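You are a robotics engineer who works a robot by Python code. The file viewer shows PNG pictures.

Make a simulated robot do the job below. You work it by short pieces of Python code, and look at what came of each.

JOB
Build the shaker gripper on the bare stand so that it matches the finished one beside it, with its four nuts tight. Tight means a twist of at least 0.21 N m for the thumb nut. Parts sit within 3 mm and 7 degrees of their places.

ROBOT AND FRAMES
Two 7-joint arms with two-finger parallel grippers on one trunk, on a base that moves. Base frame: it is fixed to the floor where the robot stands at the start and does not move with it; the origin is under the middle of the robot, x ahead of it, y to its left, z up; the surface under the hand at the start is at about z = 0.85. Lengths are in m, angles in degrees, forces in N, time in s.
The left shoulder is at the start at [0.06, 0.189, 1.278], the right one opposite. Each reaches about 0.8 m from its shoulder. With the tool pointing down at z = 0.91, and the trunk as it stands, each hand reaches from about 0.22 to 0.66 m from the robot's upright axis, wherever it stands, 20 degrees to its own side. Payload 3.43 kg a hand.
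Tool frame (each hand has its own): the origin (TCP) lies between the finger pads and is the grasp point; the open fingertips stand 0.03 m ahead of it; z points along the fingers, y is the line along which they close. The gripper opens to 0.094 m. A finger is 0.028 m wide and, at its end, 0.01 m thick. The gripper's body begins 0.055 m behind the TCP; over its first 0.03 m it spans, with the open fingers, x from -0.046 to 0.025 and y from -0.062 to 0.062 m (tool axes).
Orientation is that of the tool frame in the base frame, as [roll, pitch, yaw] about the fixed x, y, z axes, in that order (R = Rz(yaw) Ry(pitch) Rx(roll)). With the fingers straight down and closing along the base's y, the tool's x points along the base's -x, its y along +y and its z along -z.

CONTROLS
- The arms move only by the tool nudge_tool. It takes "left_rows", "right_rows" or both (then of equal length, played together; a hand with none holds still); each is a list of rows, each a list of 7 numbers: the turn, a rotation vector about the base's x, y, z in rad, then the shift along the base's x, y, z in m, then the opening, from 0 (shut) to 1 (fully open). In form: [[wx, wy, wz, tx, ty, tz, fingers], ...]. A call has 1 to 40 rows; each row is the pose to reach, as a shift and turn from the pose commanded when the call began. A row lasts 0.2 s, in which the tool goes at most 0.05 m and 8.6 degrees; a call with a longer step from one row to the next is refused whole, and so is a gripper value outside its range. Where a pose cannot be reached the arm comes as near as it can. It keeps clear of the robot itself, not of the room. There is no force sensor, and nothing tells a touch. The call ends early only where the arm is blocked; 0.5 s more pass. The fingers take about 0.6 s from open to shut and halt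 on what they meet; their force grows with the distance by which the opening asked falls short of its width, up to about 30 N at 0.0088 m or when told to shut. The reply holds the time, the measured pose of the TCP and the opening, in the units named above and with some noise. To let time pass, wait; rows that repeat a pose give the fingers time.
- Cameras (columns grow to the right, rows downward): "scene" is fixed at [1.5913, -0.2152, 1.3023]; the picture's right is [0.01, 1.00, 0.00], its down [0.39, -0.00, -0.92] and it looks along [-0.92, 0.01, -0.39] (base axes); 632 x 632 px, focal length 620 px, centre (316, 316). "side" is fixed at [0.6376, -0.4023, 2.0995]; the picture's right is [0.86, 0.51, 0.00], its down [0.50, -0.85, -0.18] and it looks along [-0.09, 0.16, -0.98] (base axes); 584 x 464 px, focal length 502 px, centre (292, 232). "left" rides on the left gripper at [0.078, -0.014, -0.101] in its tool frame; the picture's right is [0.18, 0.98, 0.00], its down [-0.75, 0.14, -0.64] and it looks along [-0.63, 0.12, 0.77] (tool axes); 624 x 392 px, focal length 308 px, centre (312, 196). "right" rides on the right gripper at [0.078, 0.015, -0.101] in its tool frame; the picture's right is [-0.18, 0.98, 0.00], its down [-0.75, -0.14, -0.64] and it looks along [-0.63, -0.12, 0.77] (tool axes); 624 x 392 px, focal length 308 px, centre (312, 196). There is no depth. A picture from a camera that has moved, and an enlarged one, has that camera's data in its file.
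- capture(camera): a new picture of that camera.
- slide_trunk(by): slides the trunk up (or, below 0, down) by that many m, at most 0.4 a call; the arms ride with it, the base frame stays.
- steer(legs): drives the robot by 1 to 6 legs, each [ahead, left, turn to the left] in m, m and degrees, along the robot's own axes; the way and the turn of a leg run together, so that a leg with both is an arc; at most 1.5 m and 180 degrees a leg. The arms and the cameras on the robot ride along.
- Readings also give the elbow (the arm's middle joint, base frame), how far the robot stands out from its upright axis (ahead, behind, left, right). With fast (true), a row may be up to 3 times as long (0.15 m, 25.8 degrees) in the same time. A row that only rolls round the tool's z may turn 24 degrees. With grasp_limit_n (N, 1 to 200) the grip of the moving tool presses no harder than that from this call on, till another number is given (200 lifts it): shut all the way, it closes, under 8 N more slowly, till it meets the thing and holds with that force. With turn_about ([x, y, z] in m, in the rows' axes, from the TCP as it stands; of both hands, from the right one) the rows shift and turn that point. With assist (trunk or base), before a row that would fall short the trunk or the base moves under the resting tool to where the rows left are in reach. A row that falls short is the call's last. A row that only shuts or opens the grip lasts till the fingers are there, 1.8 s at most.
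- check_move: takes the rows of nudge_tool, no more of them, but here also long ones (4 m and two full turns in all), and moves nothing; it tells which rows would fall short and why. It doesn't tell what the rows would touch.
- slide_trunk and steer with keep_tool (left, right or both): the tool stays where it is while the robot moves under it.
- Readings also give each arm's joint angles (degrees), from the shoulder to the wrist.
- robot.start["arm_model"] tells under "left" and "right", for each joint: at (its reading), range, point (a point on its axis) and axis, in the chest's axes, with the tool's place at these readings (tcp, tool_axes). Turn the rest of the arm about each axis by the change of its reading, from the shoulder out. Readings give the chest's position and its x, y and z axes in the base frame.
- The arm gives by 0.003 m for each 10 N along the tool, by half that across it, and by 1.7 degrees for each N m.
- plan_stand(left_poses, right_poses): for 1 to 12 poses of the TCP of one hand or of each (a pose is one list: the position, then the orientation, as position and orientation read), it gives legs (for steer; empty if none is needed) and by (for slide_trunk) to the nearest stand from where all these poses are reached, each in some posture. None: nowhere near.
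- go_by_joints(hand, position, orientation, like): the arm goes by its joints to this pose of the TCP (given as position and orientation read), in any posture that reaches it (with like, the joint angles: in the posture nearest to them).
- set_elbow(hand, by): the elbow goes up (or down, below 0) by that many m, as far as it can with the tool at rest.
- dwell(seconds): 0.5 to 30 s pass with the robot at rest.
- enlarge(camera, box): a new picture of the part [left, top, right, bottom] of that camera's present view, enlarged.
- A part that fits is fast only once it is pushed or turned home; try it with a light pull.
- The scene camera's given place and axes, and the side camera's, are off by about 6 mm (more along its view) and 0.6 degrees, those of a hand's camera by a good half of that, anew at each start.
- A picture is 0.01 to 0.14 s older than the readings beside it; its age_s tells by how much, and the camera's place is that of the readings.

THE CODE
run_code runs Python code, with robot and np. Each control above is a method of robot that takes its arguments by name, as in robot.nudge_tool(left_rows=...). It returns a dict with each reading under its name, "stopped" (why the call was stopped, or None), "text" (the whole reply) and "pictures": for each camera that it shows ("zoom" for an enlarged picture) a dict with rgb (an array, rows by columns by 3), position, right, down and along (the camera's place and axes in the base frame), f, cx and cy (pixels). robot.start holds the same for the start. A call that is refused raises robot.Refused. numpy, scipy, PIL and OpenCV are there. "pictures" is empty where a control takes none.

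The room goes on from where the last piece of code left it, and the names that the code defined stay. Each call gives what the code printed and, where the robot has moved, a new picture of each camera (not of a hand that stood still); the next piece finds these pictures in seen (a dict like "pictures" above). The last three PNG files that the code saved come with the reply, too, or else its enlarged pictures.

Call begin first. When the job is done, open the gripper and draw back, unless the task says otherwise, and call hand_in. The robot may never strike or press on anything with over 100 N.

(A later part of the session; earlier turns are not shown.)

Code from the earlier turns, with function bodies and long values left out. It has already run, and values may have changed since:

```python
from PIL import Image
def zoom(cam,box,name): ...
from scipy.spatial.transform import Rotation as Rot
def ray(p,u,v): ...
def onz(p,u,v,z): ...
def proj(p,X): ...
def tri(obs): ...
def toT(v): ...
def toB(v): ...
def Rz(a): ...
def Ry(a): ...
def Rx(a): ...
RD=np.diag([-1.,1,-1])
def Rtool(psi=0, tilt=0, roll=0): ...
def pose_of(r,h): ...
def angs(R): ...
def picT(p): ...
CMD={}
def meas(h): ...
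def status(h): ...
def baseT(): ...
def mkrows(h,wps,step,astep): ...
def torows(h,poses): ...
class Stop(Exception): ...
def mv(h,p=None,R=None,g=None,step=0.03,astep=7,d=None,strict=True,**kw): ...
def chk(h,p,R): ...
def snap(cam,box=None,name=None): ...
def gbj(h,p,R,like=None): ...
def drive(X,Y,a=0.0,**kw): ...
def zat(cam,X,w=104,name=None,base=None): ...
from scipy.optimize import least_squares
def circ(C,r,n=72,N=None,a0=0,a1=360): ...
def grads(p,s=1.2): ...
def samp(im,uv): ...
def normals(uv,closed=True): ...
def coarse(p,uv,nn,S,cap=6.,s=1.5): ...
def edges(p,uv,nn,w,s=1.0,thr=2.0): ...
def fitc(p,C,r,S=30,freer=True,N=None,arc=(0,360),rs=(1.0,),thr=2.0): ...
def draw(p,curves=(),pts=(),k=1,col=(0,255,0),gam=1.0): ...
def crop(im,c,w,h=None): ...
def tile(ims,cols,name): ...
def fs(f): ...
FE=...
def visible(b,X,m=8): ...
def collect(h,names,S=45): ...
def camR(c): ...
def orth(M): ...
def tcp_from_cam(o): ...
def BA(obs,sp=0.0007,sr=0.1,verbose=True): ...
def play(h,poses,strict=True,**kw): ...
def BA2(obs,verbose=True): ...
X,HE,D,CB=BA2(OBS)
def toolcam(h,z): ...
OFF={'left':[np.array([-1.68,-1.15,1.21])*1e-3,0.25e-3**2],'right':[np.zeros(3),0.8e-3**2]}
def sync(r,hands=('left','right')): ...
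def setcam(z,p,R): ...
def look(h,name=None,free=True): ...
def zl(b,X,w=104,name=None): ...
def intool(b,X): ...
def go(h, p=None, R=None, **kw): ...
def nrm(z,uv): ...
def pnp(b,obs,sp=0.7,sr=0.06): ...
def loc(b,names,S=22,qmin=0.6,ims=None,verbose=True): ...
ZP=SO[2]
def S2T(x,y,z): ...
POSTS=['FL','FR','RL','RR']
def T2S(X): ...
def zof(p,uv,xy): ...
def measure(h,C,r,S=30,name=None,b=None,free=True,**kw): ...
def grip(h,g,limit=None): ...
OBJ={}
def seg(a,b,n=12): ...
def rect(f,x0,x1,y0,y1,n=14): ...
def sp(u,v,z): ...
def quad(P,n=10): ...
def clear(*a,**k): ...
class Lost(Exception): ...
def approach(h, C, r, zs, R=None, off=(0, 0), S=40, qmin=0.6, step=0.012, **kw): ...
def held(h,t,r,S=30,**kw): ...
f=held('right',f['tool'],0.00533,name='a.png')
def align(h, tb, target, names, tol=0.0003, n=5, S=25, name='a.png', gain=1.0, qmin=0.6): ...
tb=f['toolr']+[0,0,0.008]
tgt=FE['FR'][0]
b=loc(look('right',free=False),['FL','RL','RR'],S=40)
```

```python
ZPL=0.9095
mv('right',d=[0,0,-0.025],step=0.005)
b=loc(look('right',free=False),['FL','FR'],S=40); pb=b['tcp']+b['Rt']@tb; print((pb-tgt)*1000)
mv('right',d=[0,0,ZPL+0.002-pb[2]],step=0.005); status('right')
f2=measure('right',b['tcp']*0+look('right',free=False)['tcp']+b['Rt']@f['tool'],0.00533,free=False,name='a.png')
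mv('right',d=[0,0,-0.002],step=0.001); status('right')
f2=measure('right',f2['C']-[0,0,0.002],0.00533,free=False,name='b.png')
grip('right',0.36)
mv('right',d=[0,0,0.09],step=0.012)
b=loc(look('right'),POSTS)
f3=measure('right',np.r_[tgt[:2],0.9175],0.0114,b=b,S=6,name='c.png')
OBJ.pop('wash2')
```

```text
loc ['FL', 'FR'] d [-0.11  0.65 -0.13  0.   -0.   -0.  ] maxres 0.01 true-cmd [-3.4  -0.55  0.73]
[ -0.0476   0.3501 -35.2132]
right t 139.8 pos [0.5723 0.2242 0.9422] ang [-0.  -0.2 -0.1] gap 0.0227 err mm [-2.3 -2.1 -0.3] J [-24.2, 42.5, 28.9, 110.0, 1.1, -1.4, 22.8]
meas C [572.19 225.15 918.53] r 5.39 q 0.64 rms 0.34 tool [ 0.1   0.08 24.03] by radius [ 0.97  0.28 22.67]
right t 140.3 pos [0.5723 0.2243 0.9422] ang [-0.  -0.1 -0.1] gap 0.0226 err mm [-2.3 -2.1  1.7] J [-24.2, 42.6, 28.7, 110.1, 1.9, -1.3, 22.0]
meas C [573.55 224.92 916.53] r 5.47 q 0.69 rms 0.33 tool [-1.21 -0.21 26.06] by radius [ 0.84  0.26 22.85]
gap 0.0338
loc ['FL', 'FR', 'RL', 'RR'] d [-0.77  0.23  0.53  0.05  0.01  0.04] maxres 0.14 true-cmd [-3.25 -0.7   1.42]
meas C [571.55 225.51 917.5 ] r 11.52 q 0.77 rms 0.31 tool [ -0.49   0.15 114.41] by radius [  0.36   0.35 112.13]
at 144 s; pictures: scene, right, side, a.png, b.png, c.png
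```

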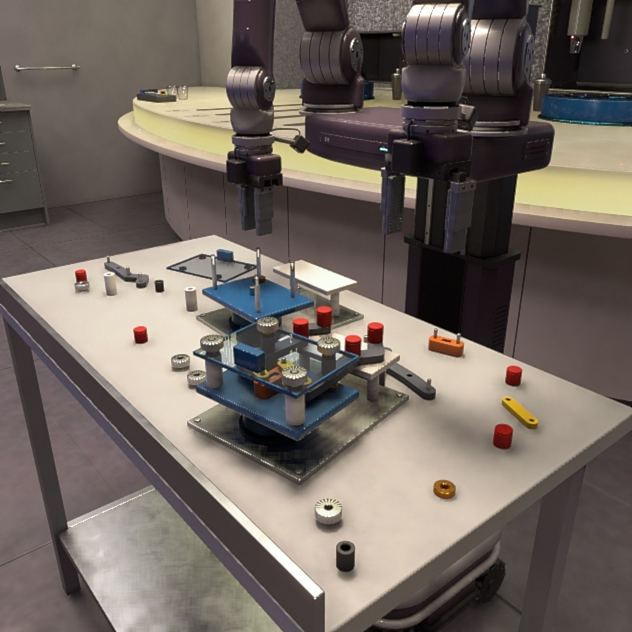

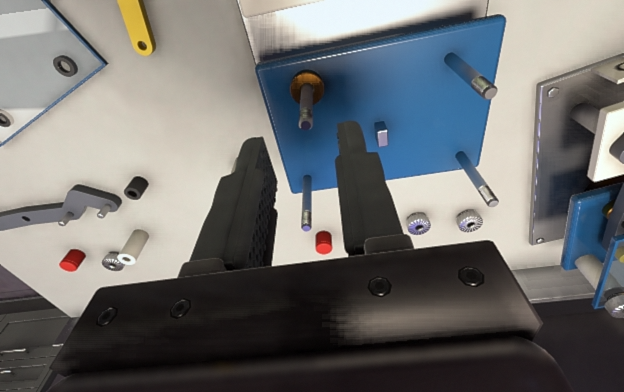

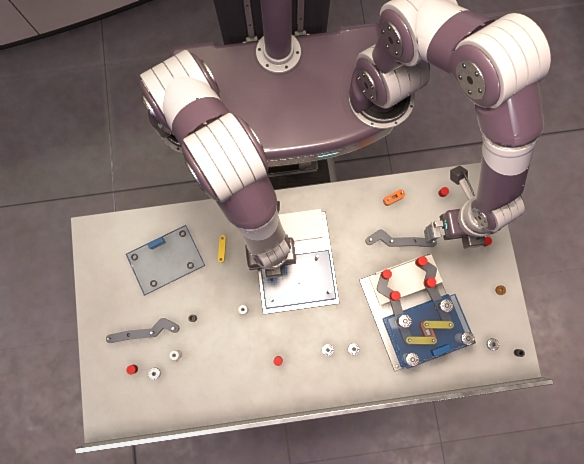

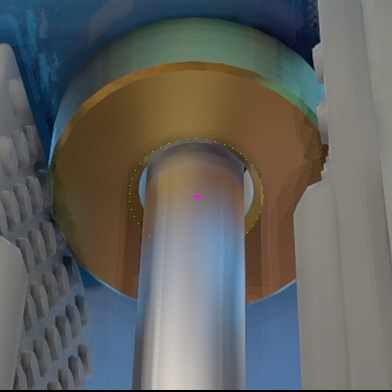

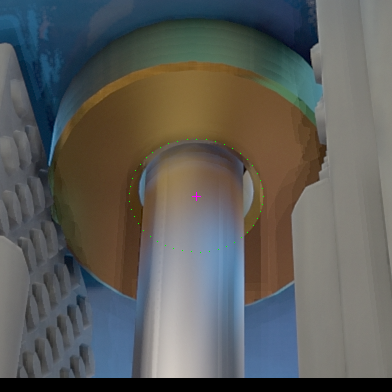

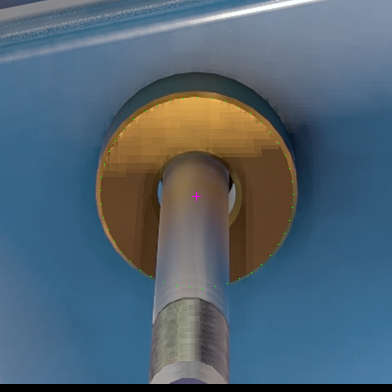

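```python
ZPL=0.911
OBJ['washFR']=([FE['FR'][0][:2]],0.012,0.919)
mv('right',d=[0,0,0.06]); mv('right',[0.58,-0.03,1.10])
r=robot.slide_trunk(by=-0.035); sync(r); status('left'); status('right'); print(r['chest position'])
C=np.r_[OBJ['wash1'][0][0],0.859]
for psi in (-30,0,20,40): print(psi,clear('left',np.r_[C[:2],0.883],psi,0.04,['wash1']))
mv('left',[C[0],C[1],1.04],Rtool(20),g=0.42)
f=approach('left',C,0.00533,[0.98,0.93,0.90],Rtool(20),S=90); status('left')
```

```text
left t 147.9 pos [0.5746 0.602  1.0673] ang [-0.3  0.4  0.1] gap 0.0934 err mm [0. 0. 0.] J [24.0, 6.0, 35.6, 112.8, 0.2, 25.3, -24.3]
right t 147.9 pos [ 0.5783 -0.0308  1.0671] ang [ 0.1 -0.2 -0.1] gap 0.0338 err mm [0. 0. 0.] J [25.7, 16.8, 19.9, 119.7, -0.4, 23.7, -25.7]
[0.3796, -0.0063, 1.2482]
-30 [(55.6, 'fin_shelf', 'body'), (60.0, 'fin_top', 'body'), (79.7, 'red2', 'fin-')]
0 [(67.1, 'fin_top', 'body'), (68.8, 'fin_shelf', 'body'), (91.4, 'fin_base', 'fin-')]
20 [(64.0, 'fin_shelf', 'body'), (72.0, 'fin_top', 'body'), (83.5, 'nut1', 'fin-')]
40 [(67.3, 'fin_top', 'cam'), (70.6, 'fin_top', 'body'), (71.6, 'fin_shelf', 'body')]
meas C [702.29 769.54 859.  ] r 5.34 q 1.00 rms 0.16 tool [  0.9    3.16 120.67] by radius [  1.02   3.13 120.32]
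meas C [701.38 769.23 859.  ] r 5.33 q 0.99 rms 0.19 tool [-0.03  0.52 71.29] by radius [ 0.02  0.51 71.17]
meas C [701.83 769.38 859.  ] r 5.31 q 0.98 rms 0.21 tool [-0.19  0.56 41.45] by radius [-0.43  0.61 41.9 ]
left t 155.0 pos [0.7024 0.7689 0.9011] ang [19.9 -0.3  0.1] gap 0.0397 err mm [ 0.7 -0.7  1. ] J [35.9, 62.0, 22.4, 58.9, 0.0, 36.8, -15.9]
at 155 s; pictures: scene, right, left, side, a.png
```

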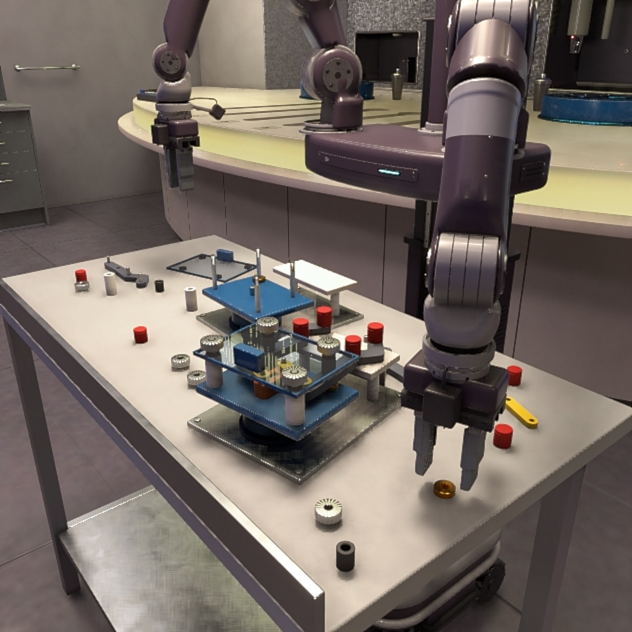

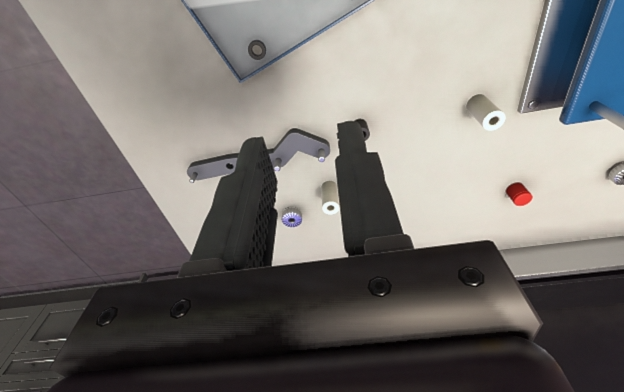

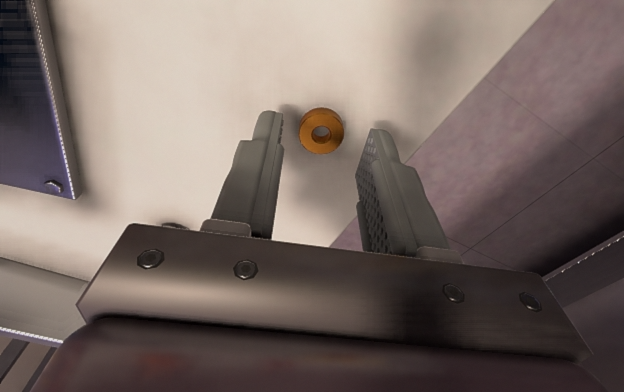

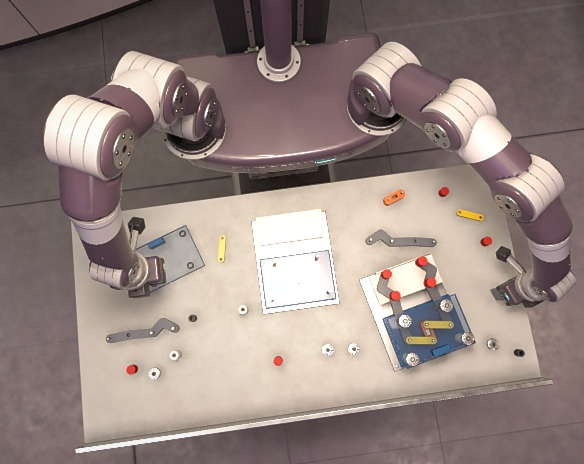

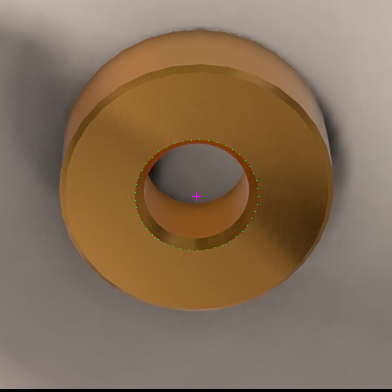

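```python
def final_down(h,f,zt,r,off=(0,0),**kw):
    e=f['C'][:2]+off-f['b']['tcp'][:2]; dz=(f['tool'][2]+f['toolr'][2])/2-zt
    mv(h,d=[e[0],e[1],-dz],step=0.005)
    f=measure(h,f['C'],r,**kw)
    if f['q']<0.5: Image.fromarray(f['im']).save('a.png'); raise Lost('mark not found')
    return f
f=final_down('left',f,0.0238,0.00533)
grip('left',0.0,limit=15)
f=measure('left',f['C'],0.00533,free=False)
mv('left',d=[0,0,0.02],step=0.007); mv('left',d=[0,0,0.14],step=0.025)
f=held('left',f['tool'],0.00533,name='c.png'); assert f['q']>0.6
tb=f['toolr']+[0,0,0.008]; tgt=FE['FL'][0]
go('left',tgt+[0,0,0.035+tb[2]],Rtool(0))
b,e=align('left',tb,tgt+[0,0,0.028],POSTS,n=3); status('left')
```

```text
meas C [701.91 769.68 859.  ] r 5.35 q 1.00 rms 0.22 tool [-0.57  0.83 23.45] by radius [-0.34  0.78 23.08]
gap 0.0229
meas C [701.13 769.04 859.  ] r 5.33 q 1.00 rms 0.21 tool [-0.56  0.32 22.73] by radius [-0.57  0.32 22.75]
meas C [ 701.58  769.2  1019.32] r 5.35 q 0.87 rms 0.23 tool [-0.57  0.34 22.73] by radius [-0.31  0.28 22.3 ]
loc ['FL', 'FR', 'RL', 'RR'] d [ 0.72 -0.5  -0.21  0.01  0.01  0.05] maxres 0.16 true-cmd [ 1.38 -2.48 -0.24]
  err [-1.42  1.11 -6.72] ang [-0.03 -0.5  -0.04]
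loc ['FL', 'FR', 'RL', 'RR'] d [ 0.54 -0.57  0.37 -0.09 -0.    0.1 ] maxres 0.13 true-cmd [ 1.33 -2.03 -0.2 ]
  err [ 0.04 -0.45 -0.04] ang [-0.03 -0.48 -0.03]
loc ['FL', 'FR', 'RL', 'RR'] d [ 0.22 -0.14  0.41 -0.06 -0.01  0.09] maxres 0.1 true-cmd [ 1.04 -1.37 -0.21]
  err [ 0.28 -0.65 -0.03] ang [-0.03 -0.47 -0.05]
left t 165.5 pos [0.57   0.3261 1.0307] ang [-0.1 -0.5 -0.1] gap 0.0229 err mm [ 0.4 -1.3 -1.2] J [-29.6, 12.7, 38.0, 107.9, 0.8, 21.6, 29.1]
at 166 s; pictures: scene, left, side, c.png, a.png
```

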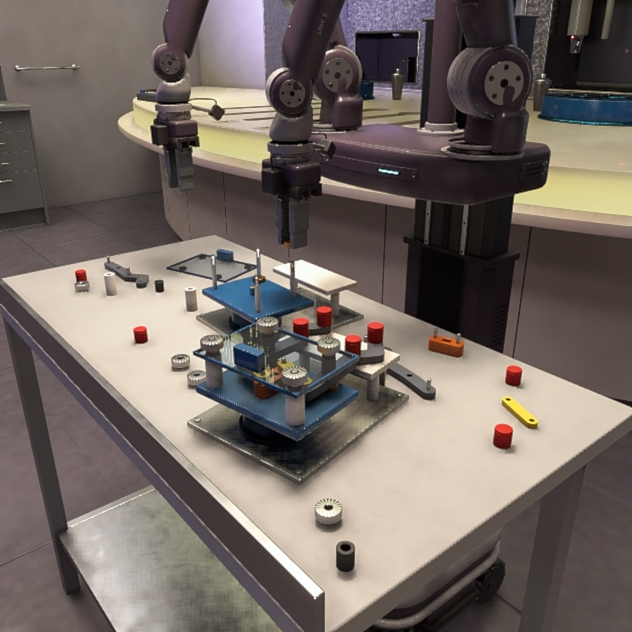

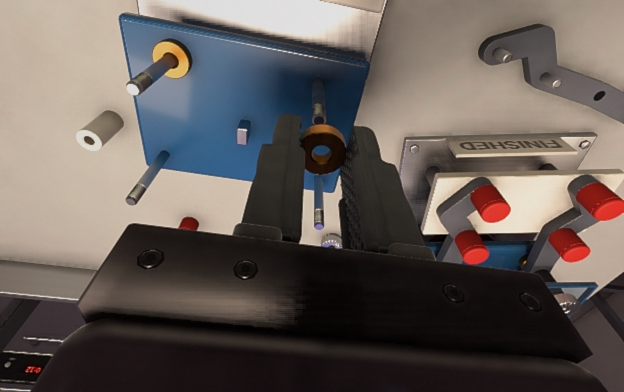

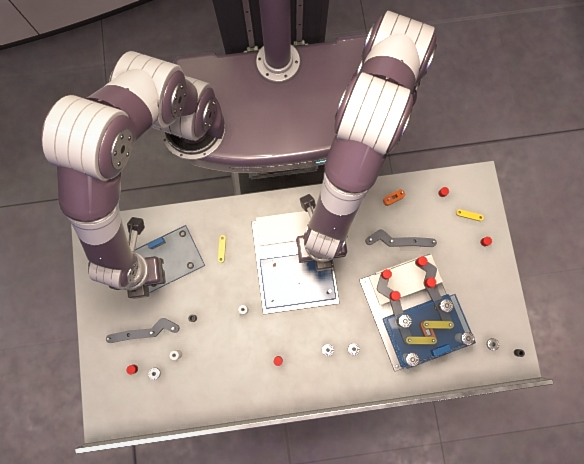

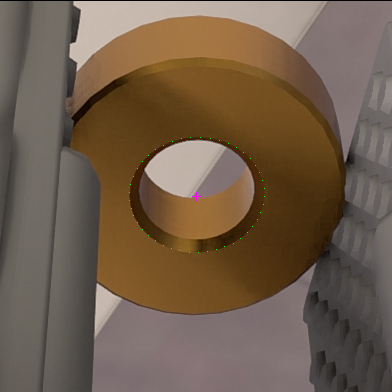

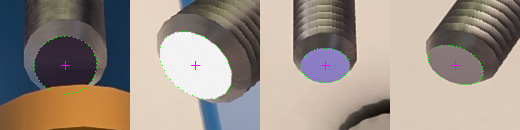

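```python
def visible(b,X,m=8):
    u=proj(b,X); H,W=b['rgb'].shape[:2]
    if not(m<u[0]<W-m and m<u[1]<H-m): return False
    t=b['Rt'].T@(X-b['position']); 
    return t[2]>0 and -t[0]/t[2]<1.11
def trueup(h,b):
    CMD[h]=(b['tcp'].copy(),b['Rt'].copy()); OFF[h]=[np.zeros(3),0.3e-3**2]
trueup('left',b)
mv('left',tgt+[0,0,0.004]-Rtool(0)@tb,Rtool(0),step=0.007)
b,e=align('left',tb,tgt+[0,0,0.0025],['FR','RL','RR'],tol=0.00035)
assert np.hypot(*e[:2])<0.0007
mv('left',d=[0,0,-0.0125],step=0.002)
b=loc(look('left',free=False),['FR','RL','RR'],S=40)
print('bottom rel post',(b['tcp']+b['Rt']@tb-tgt)*1000)
f2=measure('left',b['tcp']+b['Rt']@f['tool'],0.00533,b=b,name='b.png')
```

```text
loc ['FR'] d [-0.79 -0.88  0.07 -0.    0.   -0.01] maxres 0.01 true-cmd [-0.73 -1.05 -0.05]
  err [ 0.57  0.96 -1.45] ang [-0.07  0.3   0.16]
loc ['FR'] d [-0.34 -0.23 -0.04 -0.    0.   -0.  ] maxres 0.01 true-cmd [-0.26 -0.43 -0.18]
  err [-0.39 -0.58  0.13] ang [-0.06  0.16  0.09]
loc ['FR'] d [-0.41 -0.64  0.14 -0.    0.   -0.01] maxres 0.01 true-cmd [-0.49 -0.69  0.25]
  err [ 0.19  0.24 -0.3 ] ang [-0.01  0.24  0.13]
loc ['FR'] d [ 0.48 -0.09  0.36 -0.   -0.    0.01] maxres 0.01 true-cmd [-0.63 -0.11  0.02]
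bottom rel post [-0.3395  0.3621 -9.9246]
meas C [570.88 325.93 971.02] r 5.34 q 0.86 rms 0.37 tool [-0.61  0.31 22.73] by radius [-0.45  0.28 22.47]
at 170 s; pictures: scene, left, side, a.png, b.png
```

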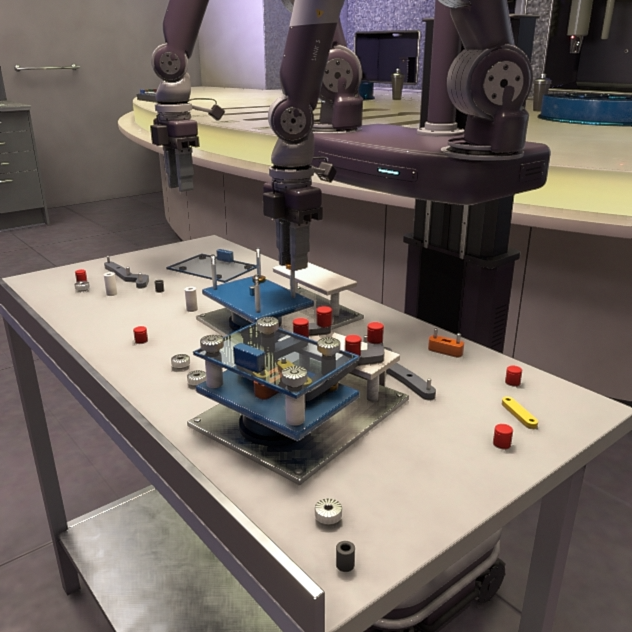

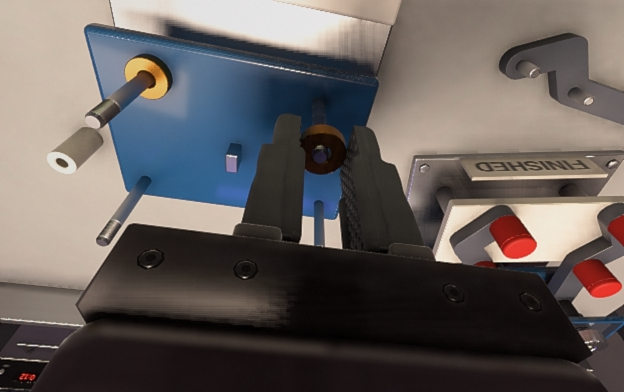

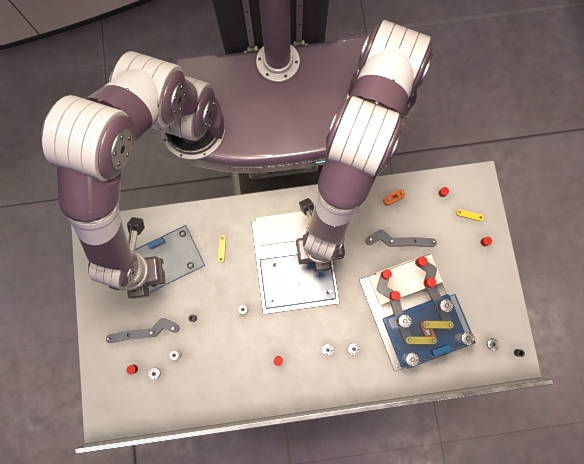

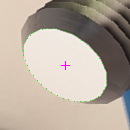

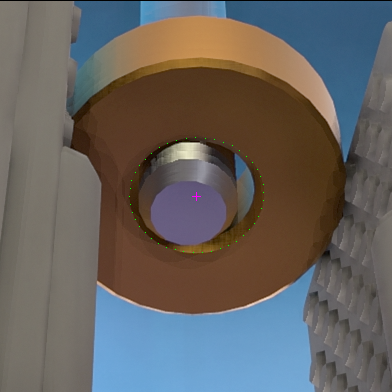

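```python
def visible(b,X,m=8):
    u=proj(b,X); H,W=b['rgb'].shape[:2]
    if not(m<u[0]<W-m and m<u[1]<H-m): return False
    t=b['Rt'].T@(X-b['position']); c=HE[b['cam']][0]
    if t[2]<=0: return False
    s=(-0.055-c[2])/t[2]
    if s>1: return True
    q=c+t*s
    return not(q[0]<0.027 and abs(q[1])<0.054)
pb=b['tcp']+b['Rt']@tb
mv('left',d=[0.0002,-0.0003,ZPL+0.0035-pb[2]],step=0.005); status('left')
mv('left',d=[0,0,-0.0035],step=0.001); status('left')
grip('left',0.36)
mv('left',d=[0,0,0.095],step=0.012)
b=loc(look('left'),POSTS)
f3=measure('left',np.r_[tgt[:2],0.919],0.0114,b=b,S=6,name='c.png')
OBJ.pop('wash1'); OBJ['washFL']=([FE['FL'][0][:2]],0.012,0.919)
```

```text
left t 172.1 pos [0.5707 0.3257 0.9456] ang [-0.   0.3  0.2] gap 0.0229 err mm [-0.3  0.4  0.8] J [-30.1, 25.9, 44.3, 100.3, -0.8, 9.2, 31.1]
left t 173.1 pos [0.5707 0.3239 0.9419] ang [-0.   0.3  0.2] gap 0.0229 err mm [-0.4 -1.5  0.6] J [-30.1, 26.5, 44.5, 99.9, -1.0, 9.0, 31.4]
gap 0.0339
loc ['FL', 'FR', 'RL', 'RR'] d [-0.28 -0.2   0.54 -0.08  0.   -0.  ] maxres 0.16 true-cmd [-0.81 -0.22  0.67]
meas C [571.27 325.32 919.  ] r 11.44 q 0.82 rms 0.32 tool [ -0.7   -0.03 117.95] by radius [ -0.42  -0.09 117.13]
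at 176 s; pictures: scene, left, side, c.png
```

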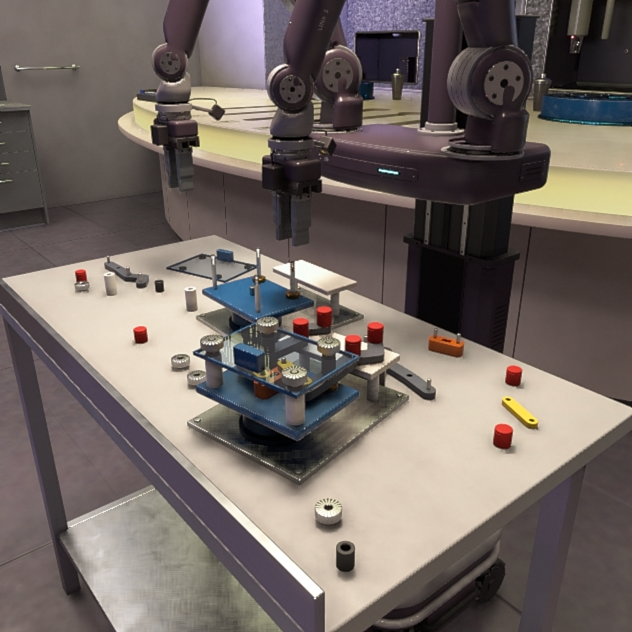

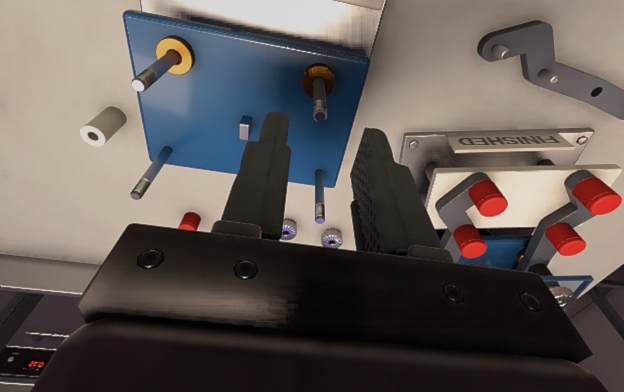

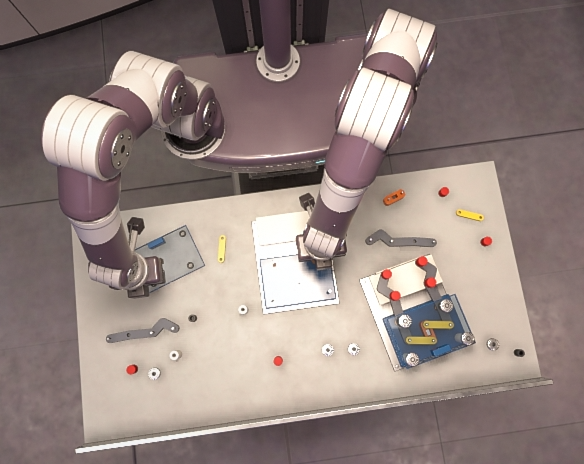

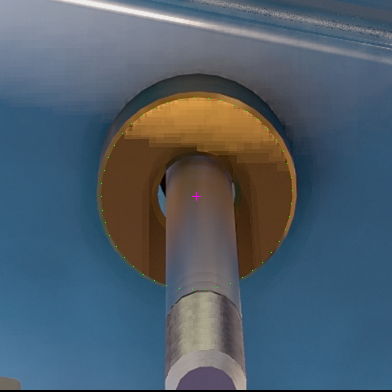

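```python
mv('left',d=[0,0,0.04]); mv('left',[0.745,0.565,1.06],Rtool(12),g=1.0); status('left')
F1b=look('left'); F1=zl(F1b,[0.775,0.575,0.94],w=220,name='a.png')
mv('left',[0.69,0.555,1.07],Rtool(12))
F2b=look('left'); F2=zl(F2b,[0.735,0.565,0.94],w=330,name='b.png')
```

```text
left t 180.0 pos [0.7444 0.5653 1.0599] ang [12.   0.4  0.1] gap 0.0935 err mm [-0.6  0.3 -0.1] J [10.9, 32.5, 24.2, 80.2, -0.2, 42.6, 1.5]
at 181 s; pictures: scene, left, side, a.png, b.png
```

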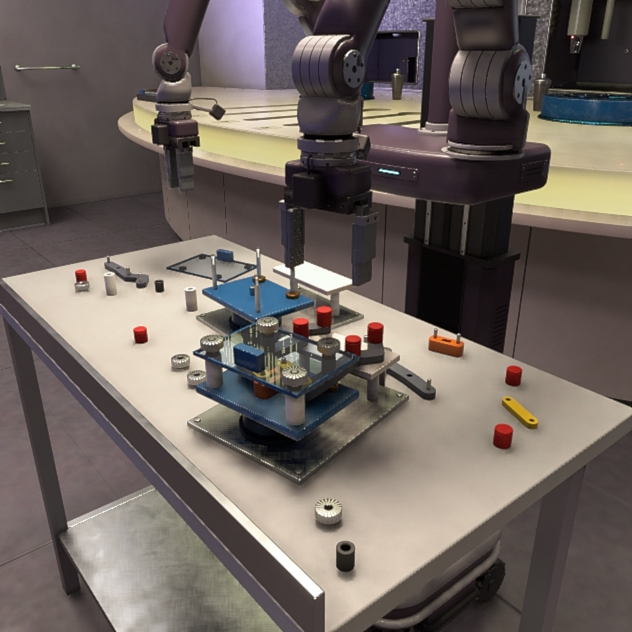

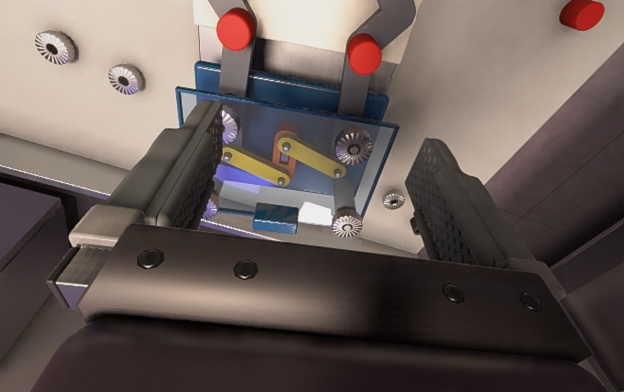

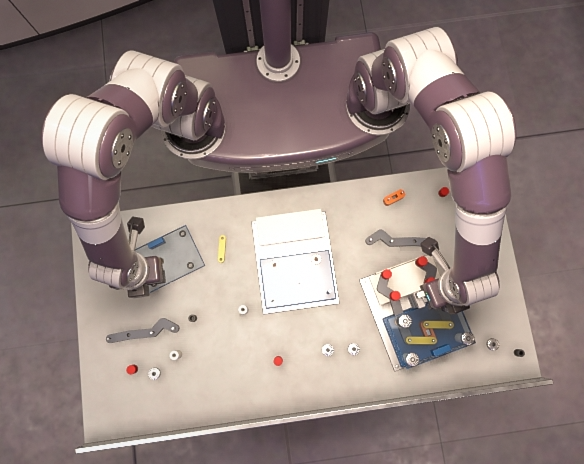

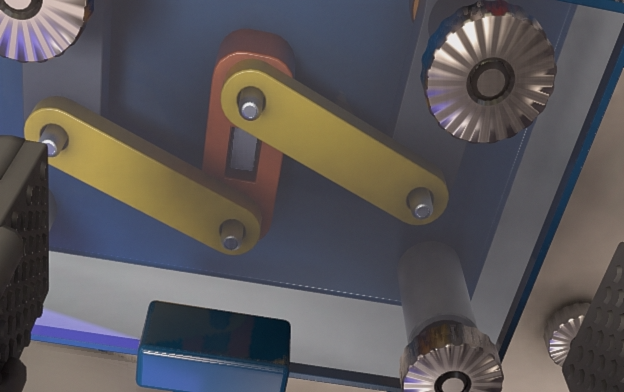

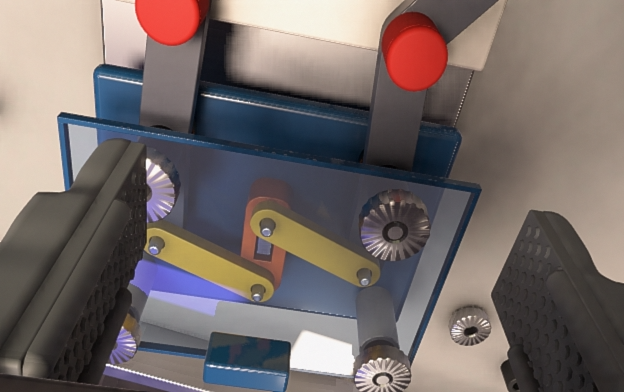

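```python
pts=dict(cn=((251,108),(267,231)),cf=((232,240),(257,296)),jl=((421,209),(365,280)),jr=((49,146),(154,248)),FL=((491,80),(394,232)),RL=((453,383),(383,380)))
P={}
for k,(a,b_) in pts.items():
    P[k],e=tri([(F1,*a),(F2,*b_)]); print(k,P[k]*1000,e)
fl=onz(F1,491,80,ZP); rl=onz(F1,453,383,ZP); d=rl-fl; aF=np.degrees(np.arctan2(d[1],d[0])-np.arctan2(16,82)); print('len',np.linalg.norm(d),aF)
def T2F(X): return np.r_[(Rz(-aF)@(X-fl))[:2]*1000+[0,50],X[2]*1000]
for k in P: print(k,T2F(P[k]),T2F(onz(F1,*pts[k][0],0.947)))
print('caps',T2F(onz(F2,415,58,0.953)),T2F(onz(F2,167,12,0.953)))
mv('left',[0.55,0.56,1.07],Rtool(0))
drive(0.12,0.30)
C=np.r_[np.mean(OBJ['crank'][0],0),0.869]; print(C)
```

```text
cn [755.4548 551.2613 946.6987] [array([1.7, 0.3]), array([-1. , -0.1])]
cf [793.2652 559.0692 945.1986] [array([1.1, 0.2]), array([-0.6, -0.1])]
jl [766.0125 604.7726 942.4795] [array([1.8, 0.5]), array([-1. , -0.3])]
jr [785.7314 506.0466 943.9825] [array([2., 0.]), array([-1.2,  0. ])]
FL [720.0197 593.9633 974.6096] [array([0.7, 0.2]), array([-0.4, -0.1])]
RL [795.4498 625.9605 975.4018] [array([2. , 0.9]), array([-1.1, -0.5])]
len 0.08286258542598245 11.764582435631159
cn [ 25.6223   0.7996 946.6987] [ 25.5102   0.3574 947.    ]
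cf [ 64.2305   0.7342 945.1986] [ 63.2152   0.405  947.    ]
jl [ 46.8687  51.0341 942.4795] [ 44.6357  49.4562 947.    ]
jr [ 46.0441 -49.6384 943.9825] [ 44.6921 -49.4777 947.    ]
FL [ -0.3618  49.8294 974.6096] [  8.0983  57.1218 947.    ]
RL [ 80.0076  65.7751 975.4018] [100.8525  75.2202 947.    ]
caps [-58.6079  43.9669 953.    ] [-57.722  -42.9931 953.    ]
base [0.1207 0.3008 0.1   ]
[0.4384 0.5489 0.869 ]
at 184 s; pictures: scene, right, left, side
```

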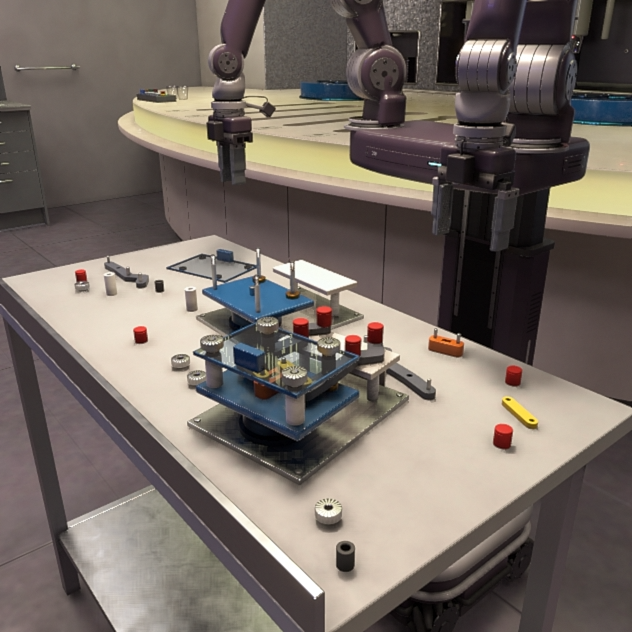

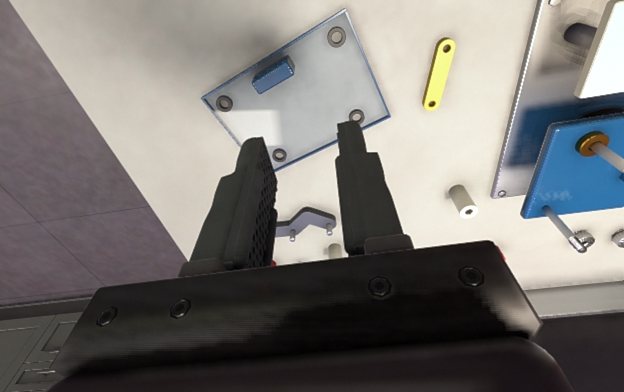

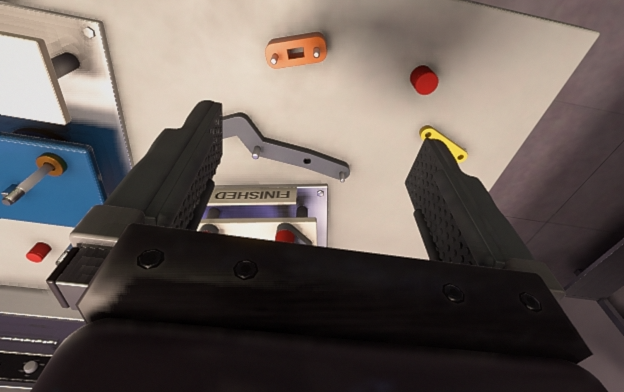

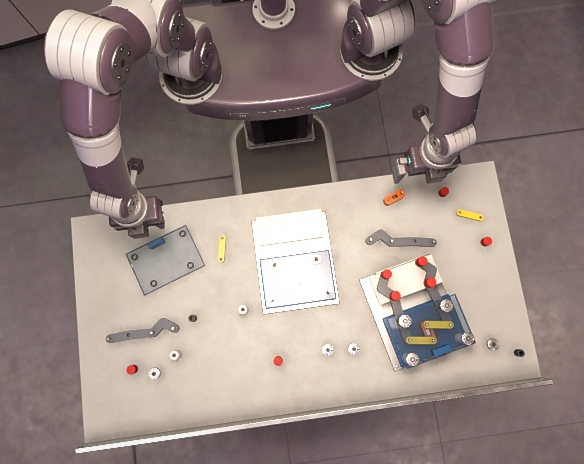

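```python
b0=look('left'); K0=zl(b0,C,name='a.png')
mv('left',[C[0],C[1],1.0],Rtool(-73),g=0.45); mv('left',[C[0],C[1],0.94]); status('left')
b1=look('left'); K1=zl(b1,C,w=130,name='b.png')
```

```text
left t 187.6 pos [0.4373 0.5488 0.9417] ang [-73.3   0.1  -0.2] gap 0.0422 err mm [-1.1 -0.1  1.7] J [13.3, 20.8, 50.0, 106.6, 1.9, 2.8, -88.5]
at 188 s; pictures: scene, left, side, a.png, b.png
```

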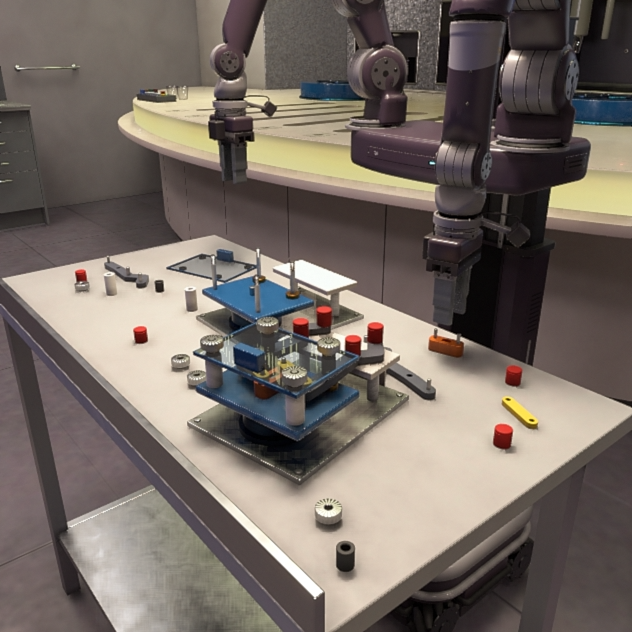

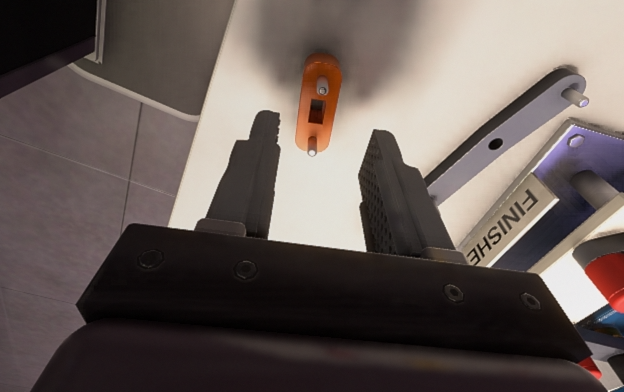

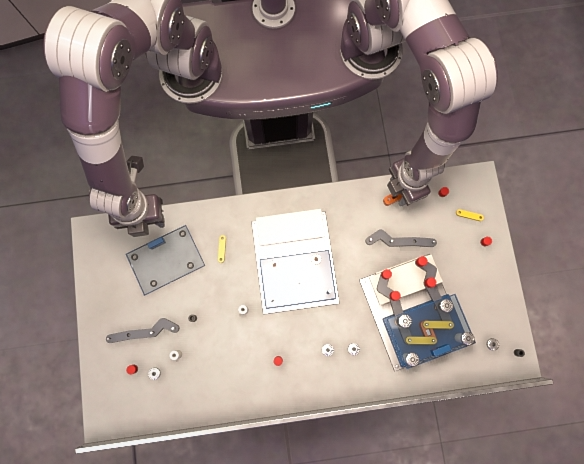

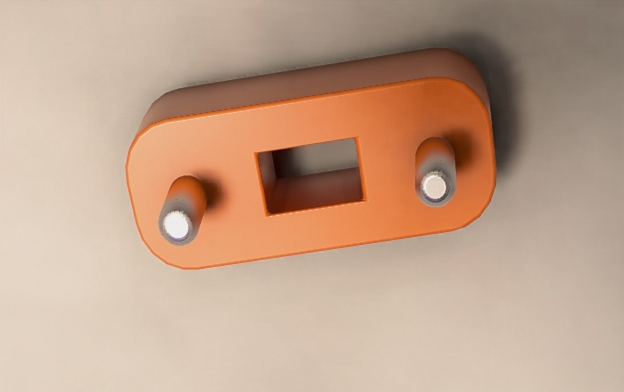

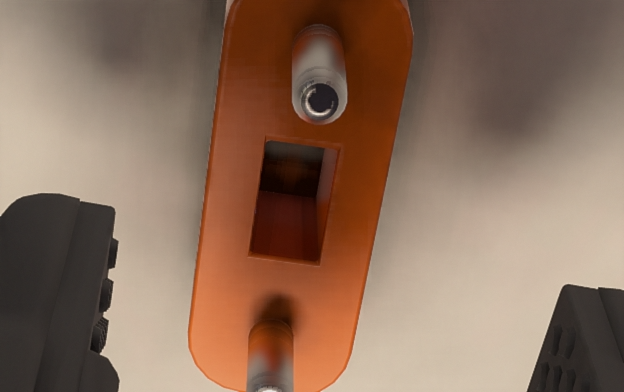

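```python
Hs=[]
for a,b_ in [((265,136),(358,136)),((342,145),(366,202)),((320,266),(267,216)),((247,255),(255,152)),((319,102),(434,186))]:
    X_,e=tri([(K1,*a),(K0,*b_)]); Hs.append(X_); print(X_*1000,e)
Hs=np.array(Hs); print(np.linalg.norm(Hs[0]-Hs[1]),np.linalg.norm(Hs[1]-Hs[2]))
cc=Hs[:4].mean(0); print(cc)
print('width',np.linalg.norm(onz(K1,204,196,cc[2])-onz(K1,384,222,cc[2])))
lib4=r'''
def polypts(P,n=14,trim=0.12,closed=True):
    P=np.asarray(P,float); X=[];Tn=[]
    for i in range(len(P) if closed else len(P)-1):
        a,b=P[i],P[(i+1)%len(P)]
        for t in np.linspace(trim,1-trim,n): X.append(a+(b-a)*t); Tn.append((b-a)/np.linalg.norm(b-a))
    return np.array(X),np.array(Tn)
def circpts(c,r,n=40,a0=0,a1=360):
    t=np.radians(np.linspace(a0,a1,n,endpoint=(a1-a0<360))); return np.asarray(c)+r*np.c_[np.cos(t),np.sin(t),0*t],np.c_[-np.sin(t),np.cos(t),0*t]
def cat(*ms): return np.vstack([m[0] for m in ms]),np.vstack([m[1] for m in ms])
def fitm(zs,model,C,R,S=20,dof=(0,1,5),angs_=(0,),ws=(4,2.5,2),thr=1.5,prior=None):
    # model points (m) in the part frame; pose C,R; dof picks from x,y,z,rx,ry,rz
    if not isinstance(zs,list): zs=[zs]
    M,Tn=model; C=np.array(C,float)
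    def pv(z,C,R):
        X=C+M@R.T; uv=proj(z,X); t=proj(z,X+1e-4*Tn@R.T)-uv; t/=np.linalg.norm(t,axis=1)[:,None]; return uv,np.c_[t[:,1],-t[:,0]]
    if S:
        best=None; z=zs[0]
        for a in angs_:
            uv,nn=pv(z,C,Rz(a)@R); d,s=coarse(z,uv,nn,S)
            if best is None or s>best[1]: best=(d,s,a,uv)
        d,s,a,uv=best; R=Rz(a)@R; ins=(uv[:,0]>0)&(uv[:,0]<624)&(uv[:,1]>0)&(uv[:,1]<392)
        m=(C+M@R.T)[ins].mean(0); C=C+onz(z,*(proj(z,m)+d),m[2])-m
    def ap(x):
        v=np.zeros(6); v[list(dof)]=x; return C+v[:3]*1e-3,Rot.from_rotvec(v[3:],degrees=True).as_matrix()@R
    for w in ws:
        D=[]
        for z in zs:
            uv,nn=pv(z,C,R); E,ok=edges(z,uv,nn,w,thr=thr); H,W=z['rgb'].shape[:2]
            ins=(uv[:,0]>6)&(uv[:,0]<W-6)&(uv[:,1]>6)&(uv[:,1]<H-6); D.append((z,E,nn,ok&ins,ins))
        def f(x):
            c,r=ap(x); return np.concatenate([((proj(z,c+M@r.T)-E)*nn).sum(1)[ok] for z,E,nn,ok,_ in D]+[x*0.05])
        o=least_squares(f,np.zeros(len(dof)),loss='cauchy',f_scale=0.6); C,R=ap(o.x)
    e=o.fun[:-len(dof)]; inl=np.abs(e)<1.2
    out=dict(C=C,R=R,a=np.degrees(np.arctan2(R[1,0],R[0,0])),q=inl.sum()/max(1,sum(d[4].sum() for d in D)),rms=np.sqrt(np.mean(e[inl]**2)) if inl.any() else 9,
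             ims=[draw(z,[np.repeat(pv(z,C,R)[0],2,0)],[proj(z,C)],gam=0.7) for z in zs])
    print('fitm C',np.round(C*1000,2),'a %.2f q %.2f rms %.2f'%(out['a'],out['q'],out['rms']))
    return out
'''
open('lib4.py','w').write(lib4); exec(lib4)
```

```text
[429.0429 553.9541 870.7051] [array([-4.6, -4.1]), array([-1.7,  5. ])]
[438.1129 556.7633 869.7852] [array([-3.6, -3. ]), array([-1.1,  3.8])]
[442.6945 542.1645 871.1471] [array([-4.6, -3.5]), array([-1.1,  5. ])]
[433.9976 539.1378 870.7125] [array([-4.1, -3.3]), array([-1.2,  4.5])]
[429.8088 565.6167 886.378 ] [array([-5.5, -4.8]), array([-1.9,  5.4])]
0.00953947835153307 0.015361389371619679
[0.436  0.548  0.8706]
width 0.02248924663357806
at 188 s; pictures: none, as the robot has not moved
```

```python
CRK=cat(polypts(np.array([[-7.6,-4.6,0],[7.6,-4.6,0],[7.6,4.6,0],[-7.6,4.6,0]])*1e-3),polypts(np.array([[-17,-10.8,0],[17,-10.8,0]])*1e-3,closed=False),polypts(np.array([[-17,10.8,0],[17,10.8,0]])*1e-3,closed=False))
k=fitm(K1,CRK,cc,Rz(-72),S=15,angs_=(-2,-1,0,1,2)); k0=fitm(K0,CRK,cc,k['R'],S=15)
r=robot.slide_trunk(by=-0.03); sync(r); status('left'); status('right'); print(r['chest position'])
go('left',[k['C'][0],k['C'][1],0.912],Rtool(k['a']))
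b=look('left'); z=zl(b,k['C']); k=fitm(z,CRK,k['C'],k['R'],S=30); assert k['q']>0.6
print('tool',intool(b,k['C'])*1000,angs(b['Rt']))
tile([k0['ims'][0],k['ims'][0]],2,'a.png')
```

```text
fitm C [436.68 547.55 870.59] a -71.31 q 0.80 rms 0.47
fitm C [435.4  547.91 870.59] a -70.98 q 0.89 rms 0.53
left t 188.5 pos [0.437  0.5494 0.9117] ang [-73.3   0.1  -0.1] gap 0.0422 err mm [0. 0. 0.] J [13.3, 20.9, 50.4, 106.1, 2.0, 2.6, -88.6]
right t 188.5 pos [ 0.4575 -0.0245  1.0357] ang [ 0.5 -0.2 -0.1] gap 0.0338 err mm [0. 0. 0.] J [25.9, 17.1, 20.1, 119.6, -0.4, 23.2, -25.8]
[0.3096, 0.0921, 1.2195]
fitm C [436.1  547.98 870.59] a -71.38 q 0.74 rms 0.63
tool [ 0.7288 -0.3593 41.8605] [-71.2067   0.0611  -0.021 ]
at 189 s; pictures: scene, right, left, side, a.png
```

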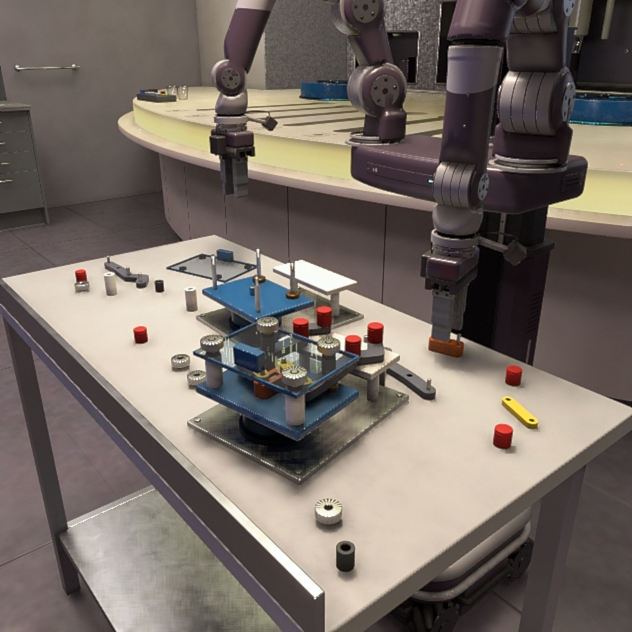

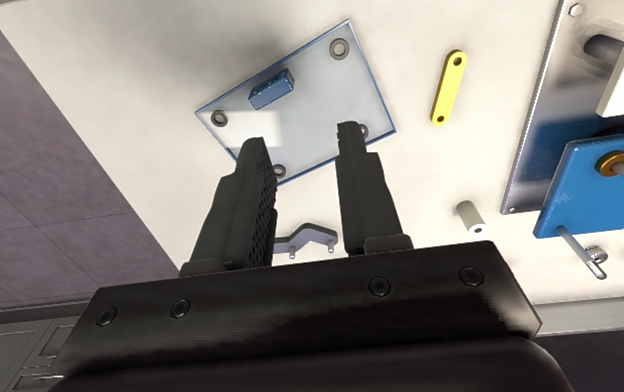

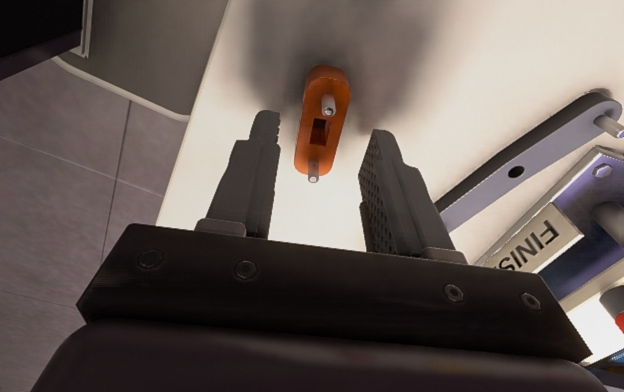

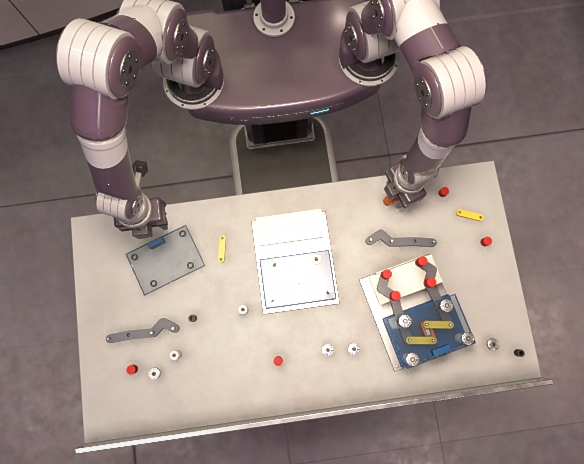

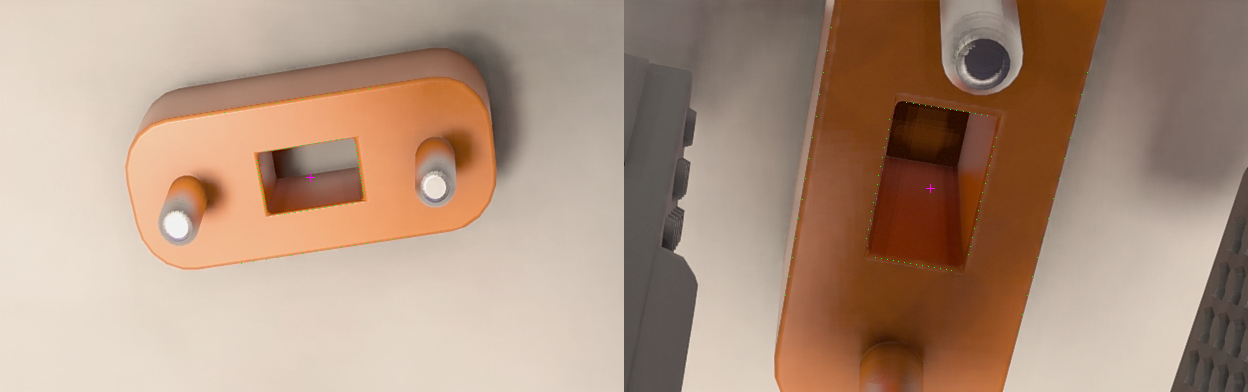

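```python
e=k['C']-b['tcp']; mv('left',d=[e[0],e[1],-0.025],step=0.005)
grip('left',0.0,limit=20); status('left')
b=look('left',free=False); z=zl(b,k['C'],w=130); k=fitm(z,CRK,k['C'],k['R'],S=30); tc=intool(b,k['C']); print(tc*1000,angs(b['Rt']))
mv('left',d=[0,0,0.02],step=0.007); mv('left',d=[0,0,0.12],step=0.025); 
mv('left',R=Rtool(0))
b=look('left'); z=zl(b,b['tcp']+b['Rt']@tc,w=130); k=fitm(z,CRK,b['tcp']+b['Rt']@tc,b['Rt']@RD,S=10); tc=intool(b,k['C']); print(tc*1000,angs(b['Rt']))
Image.fromarray(k['ims'][0]).save('a.png')
zz=zl(b,b['tcp']+b['Rt']@[0.015,0,0.01],w=200,name='b.png'); status('left')
```

```text
gap 0.022
left t 192.5 pos [0.4357 0.5489 0.8876] ang [-71.2  -0.    0. ] gap 0.022 err mm [-0.4  0.8  0.6] J [13.0, 18.4, 60.9, 97.4, -0.3, 3.3, -84.0]
fitm C [436.47 549.45 870.59] a -71.48 q 0.61 rms 0.55
[ 0.286   0.4466 17.1147] [-71.2406  -0.0188   0.014 ]
fitm C [ 436.14  548.07 1010.45] a -0.20 q 0.64 rms 0.47
[ 0.0596  0.4484 17.1136] [ 0.103  -0.2785 -0.0179]
left t 197.7 pos [0.4357 0.5471 1.0274] ang [ 0.1 -0.3 -0. ] gap 0.022 err mm [-0.4 -1.   0.4] J [13.0, -3.4, 46.3, 113.3, 0.0, 24.0, -13.0]
at 198 s; pictures: scene, left, side, a.png, b.png
```

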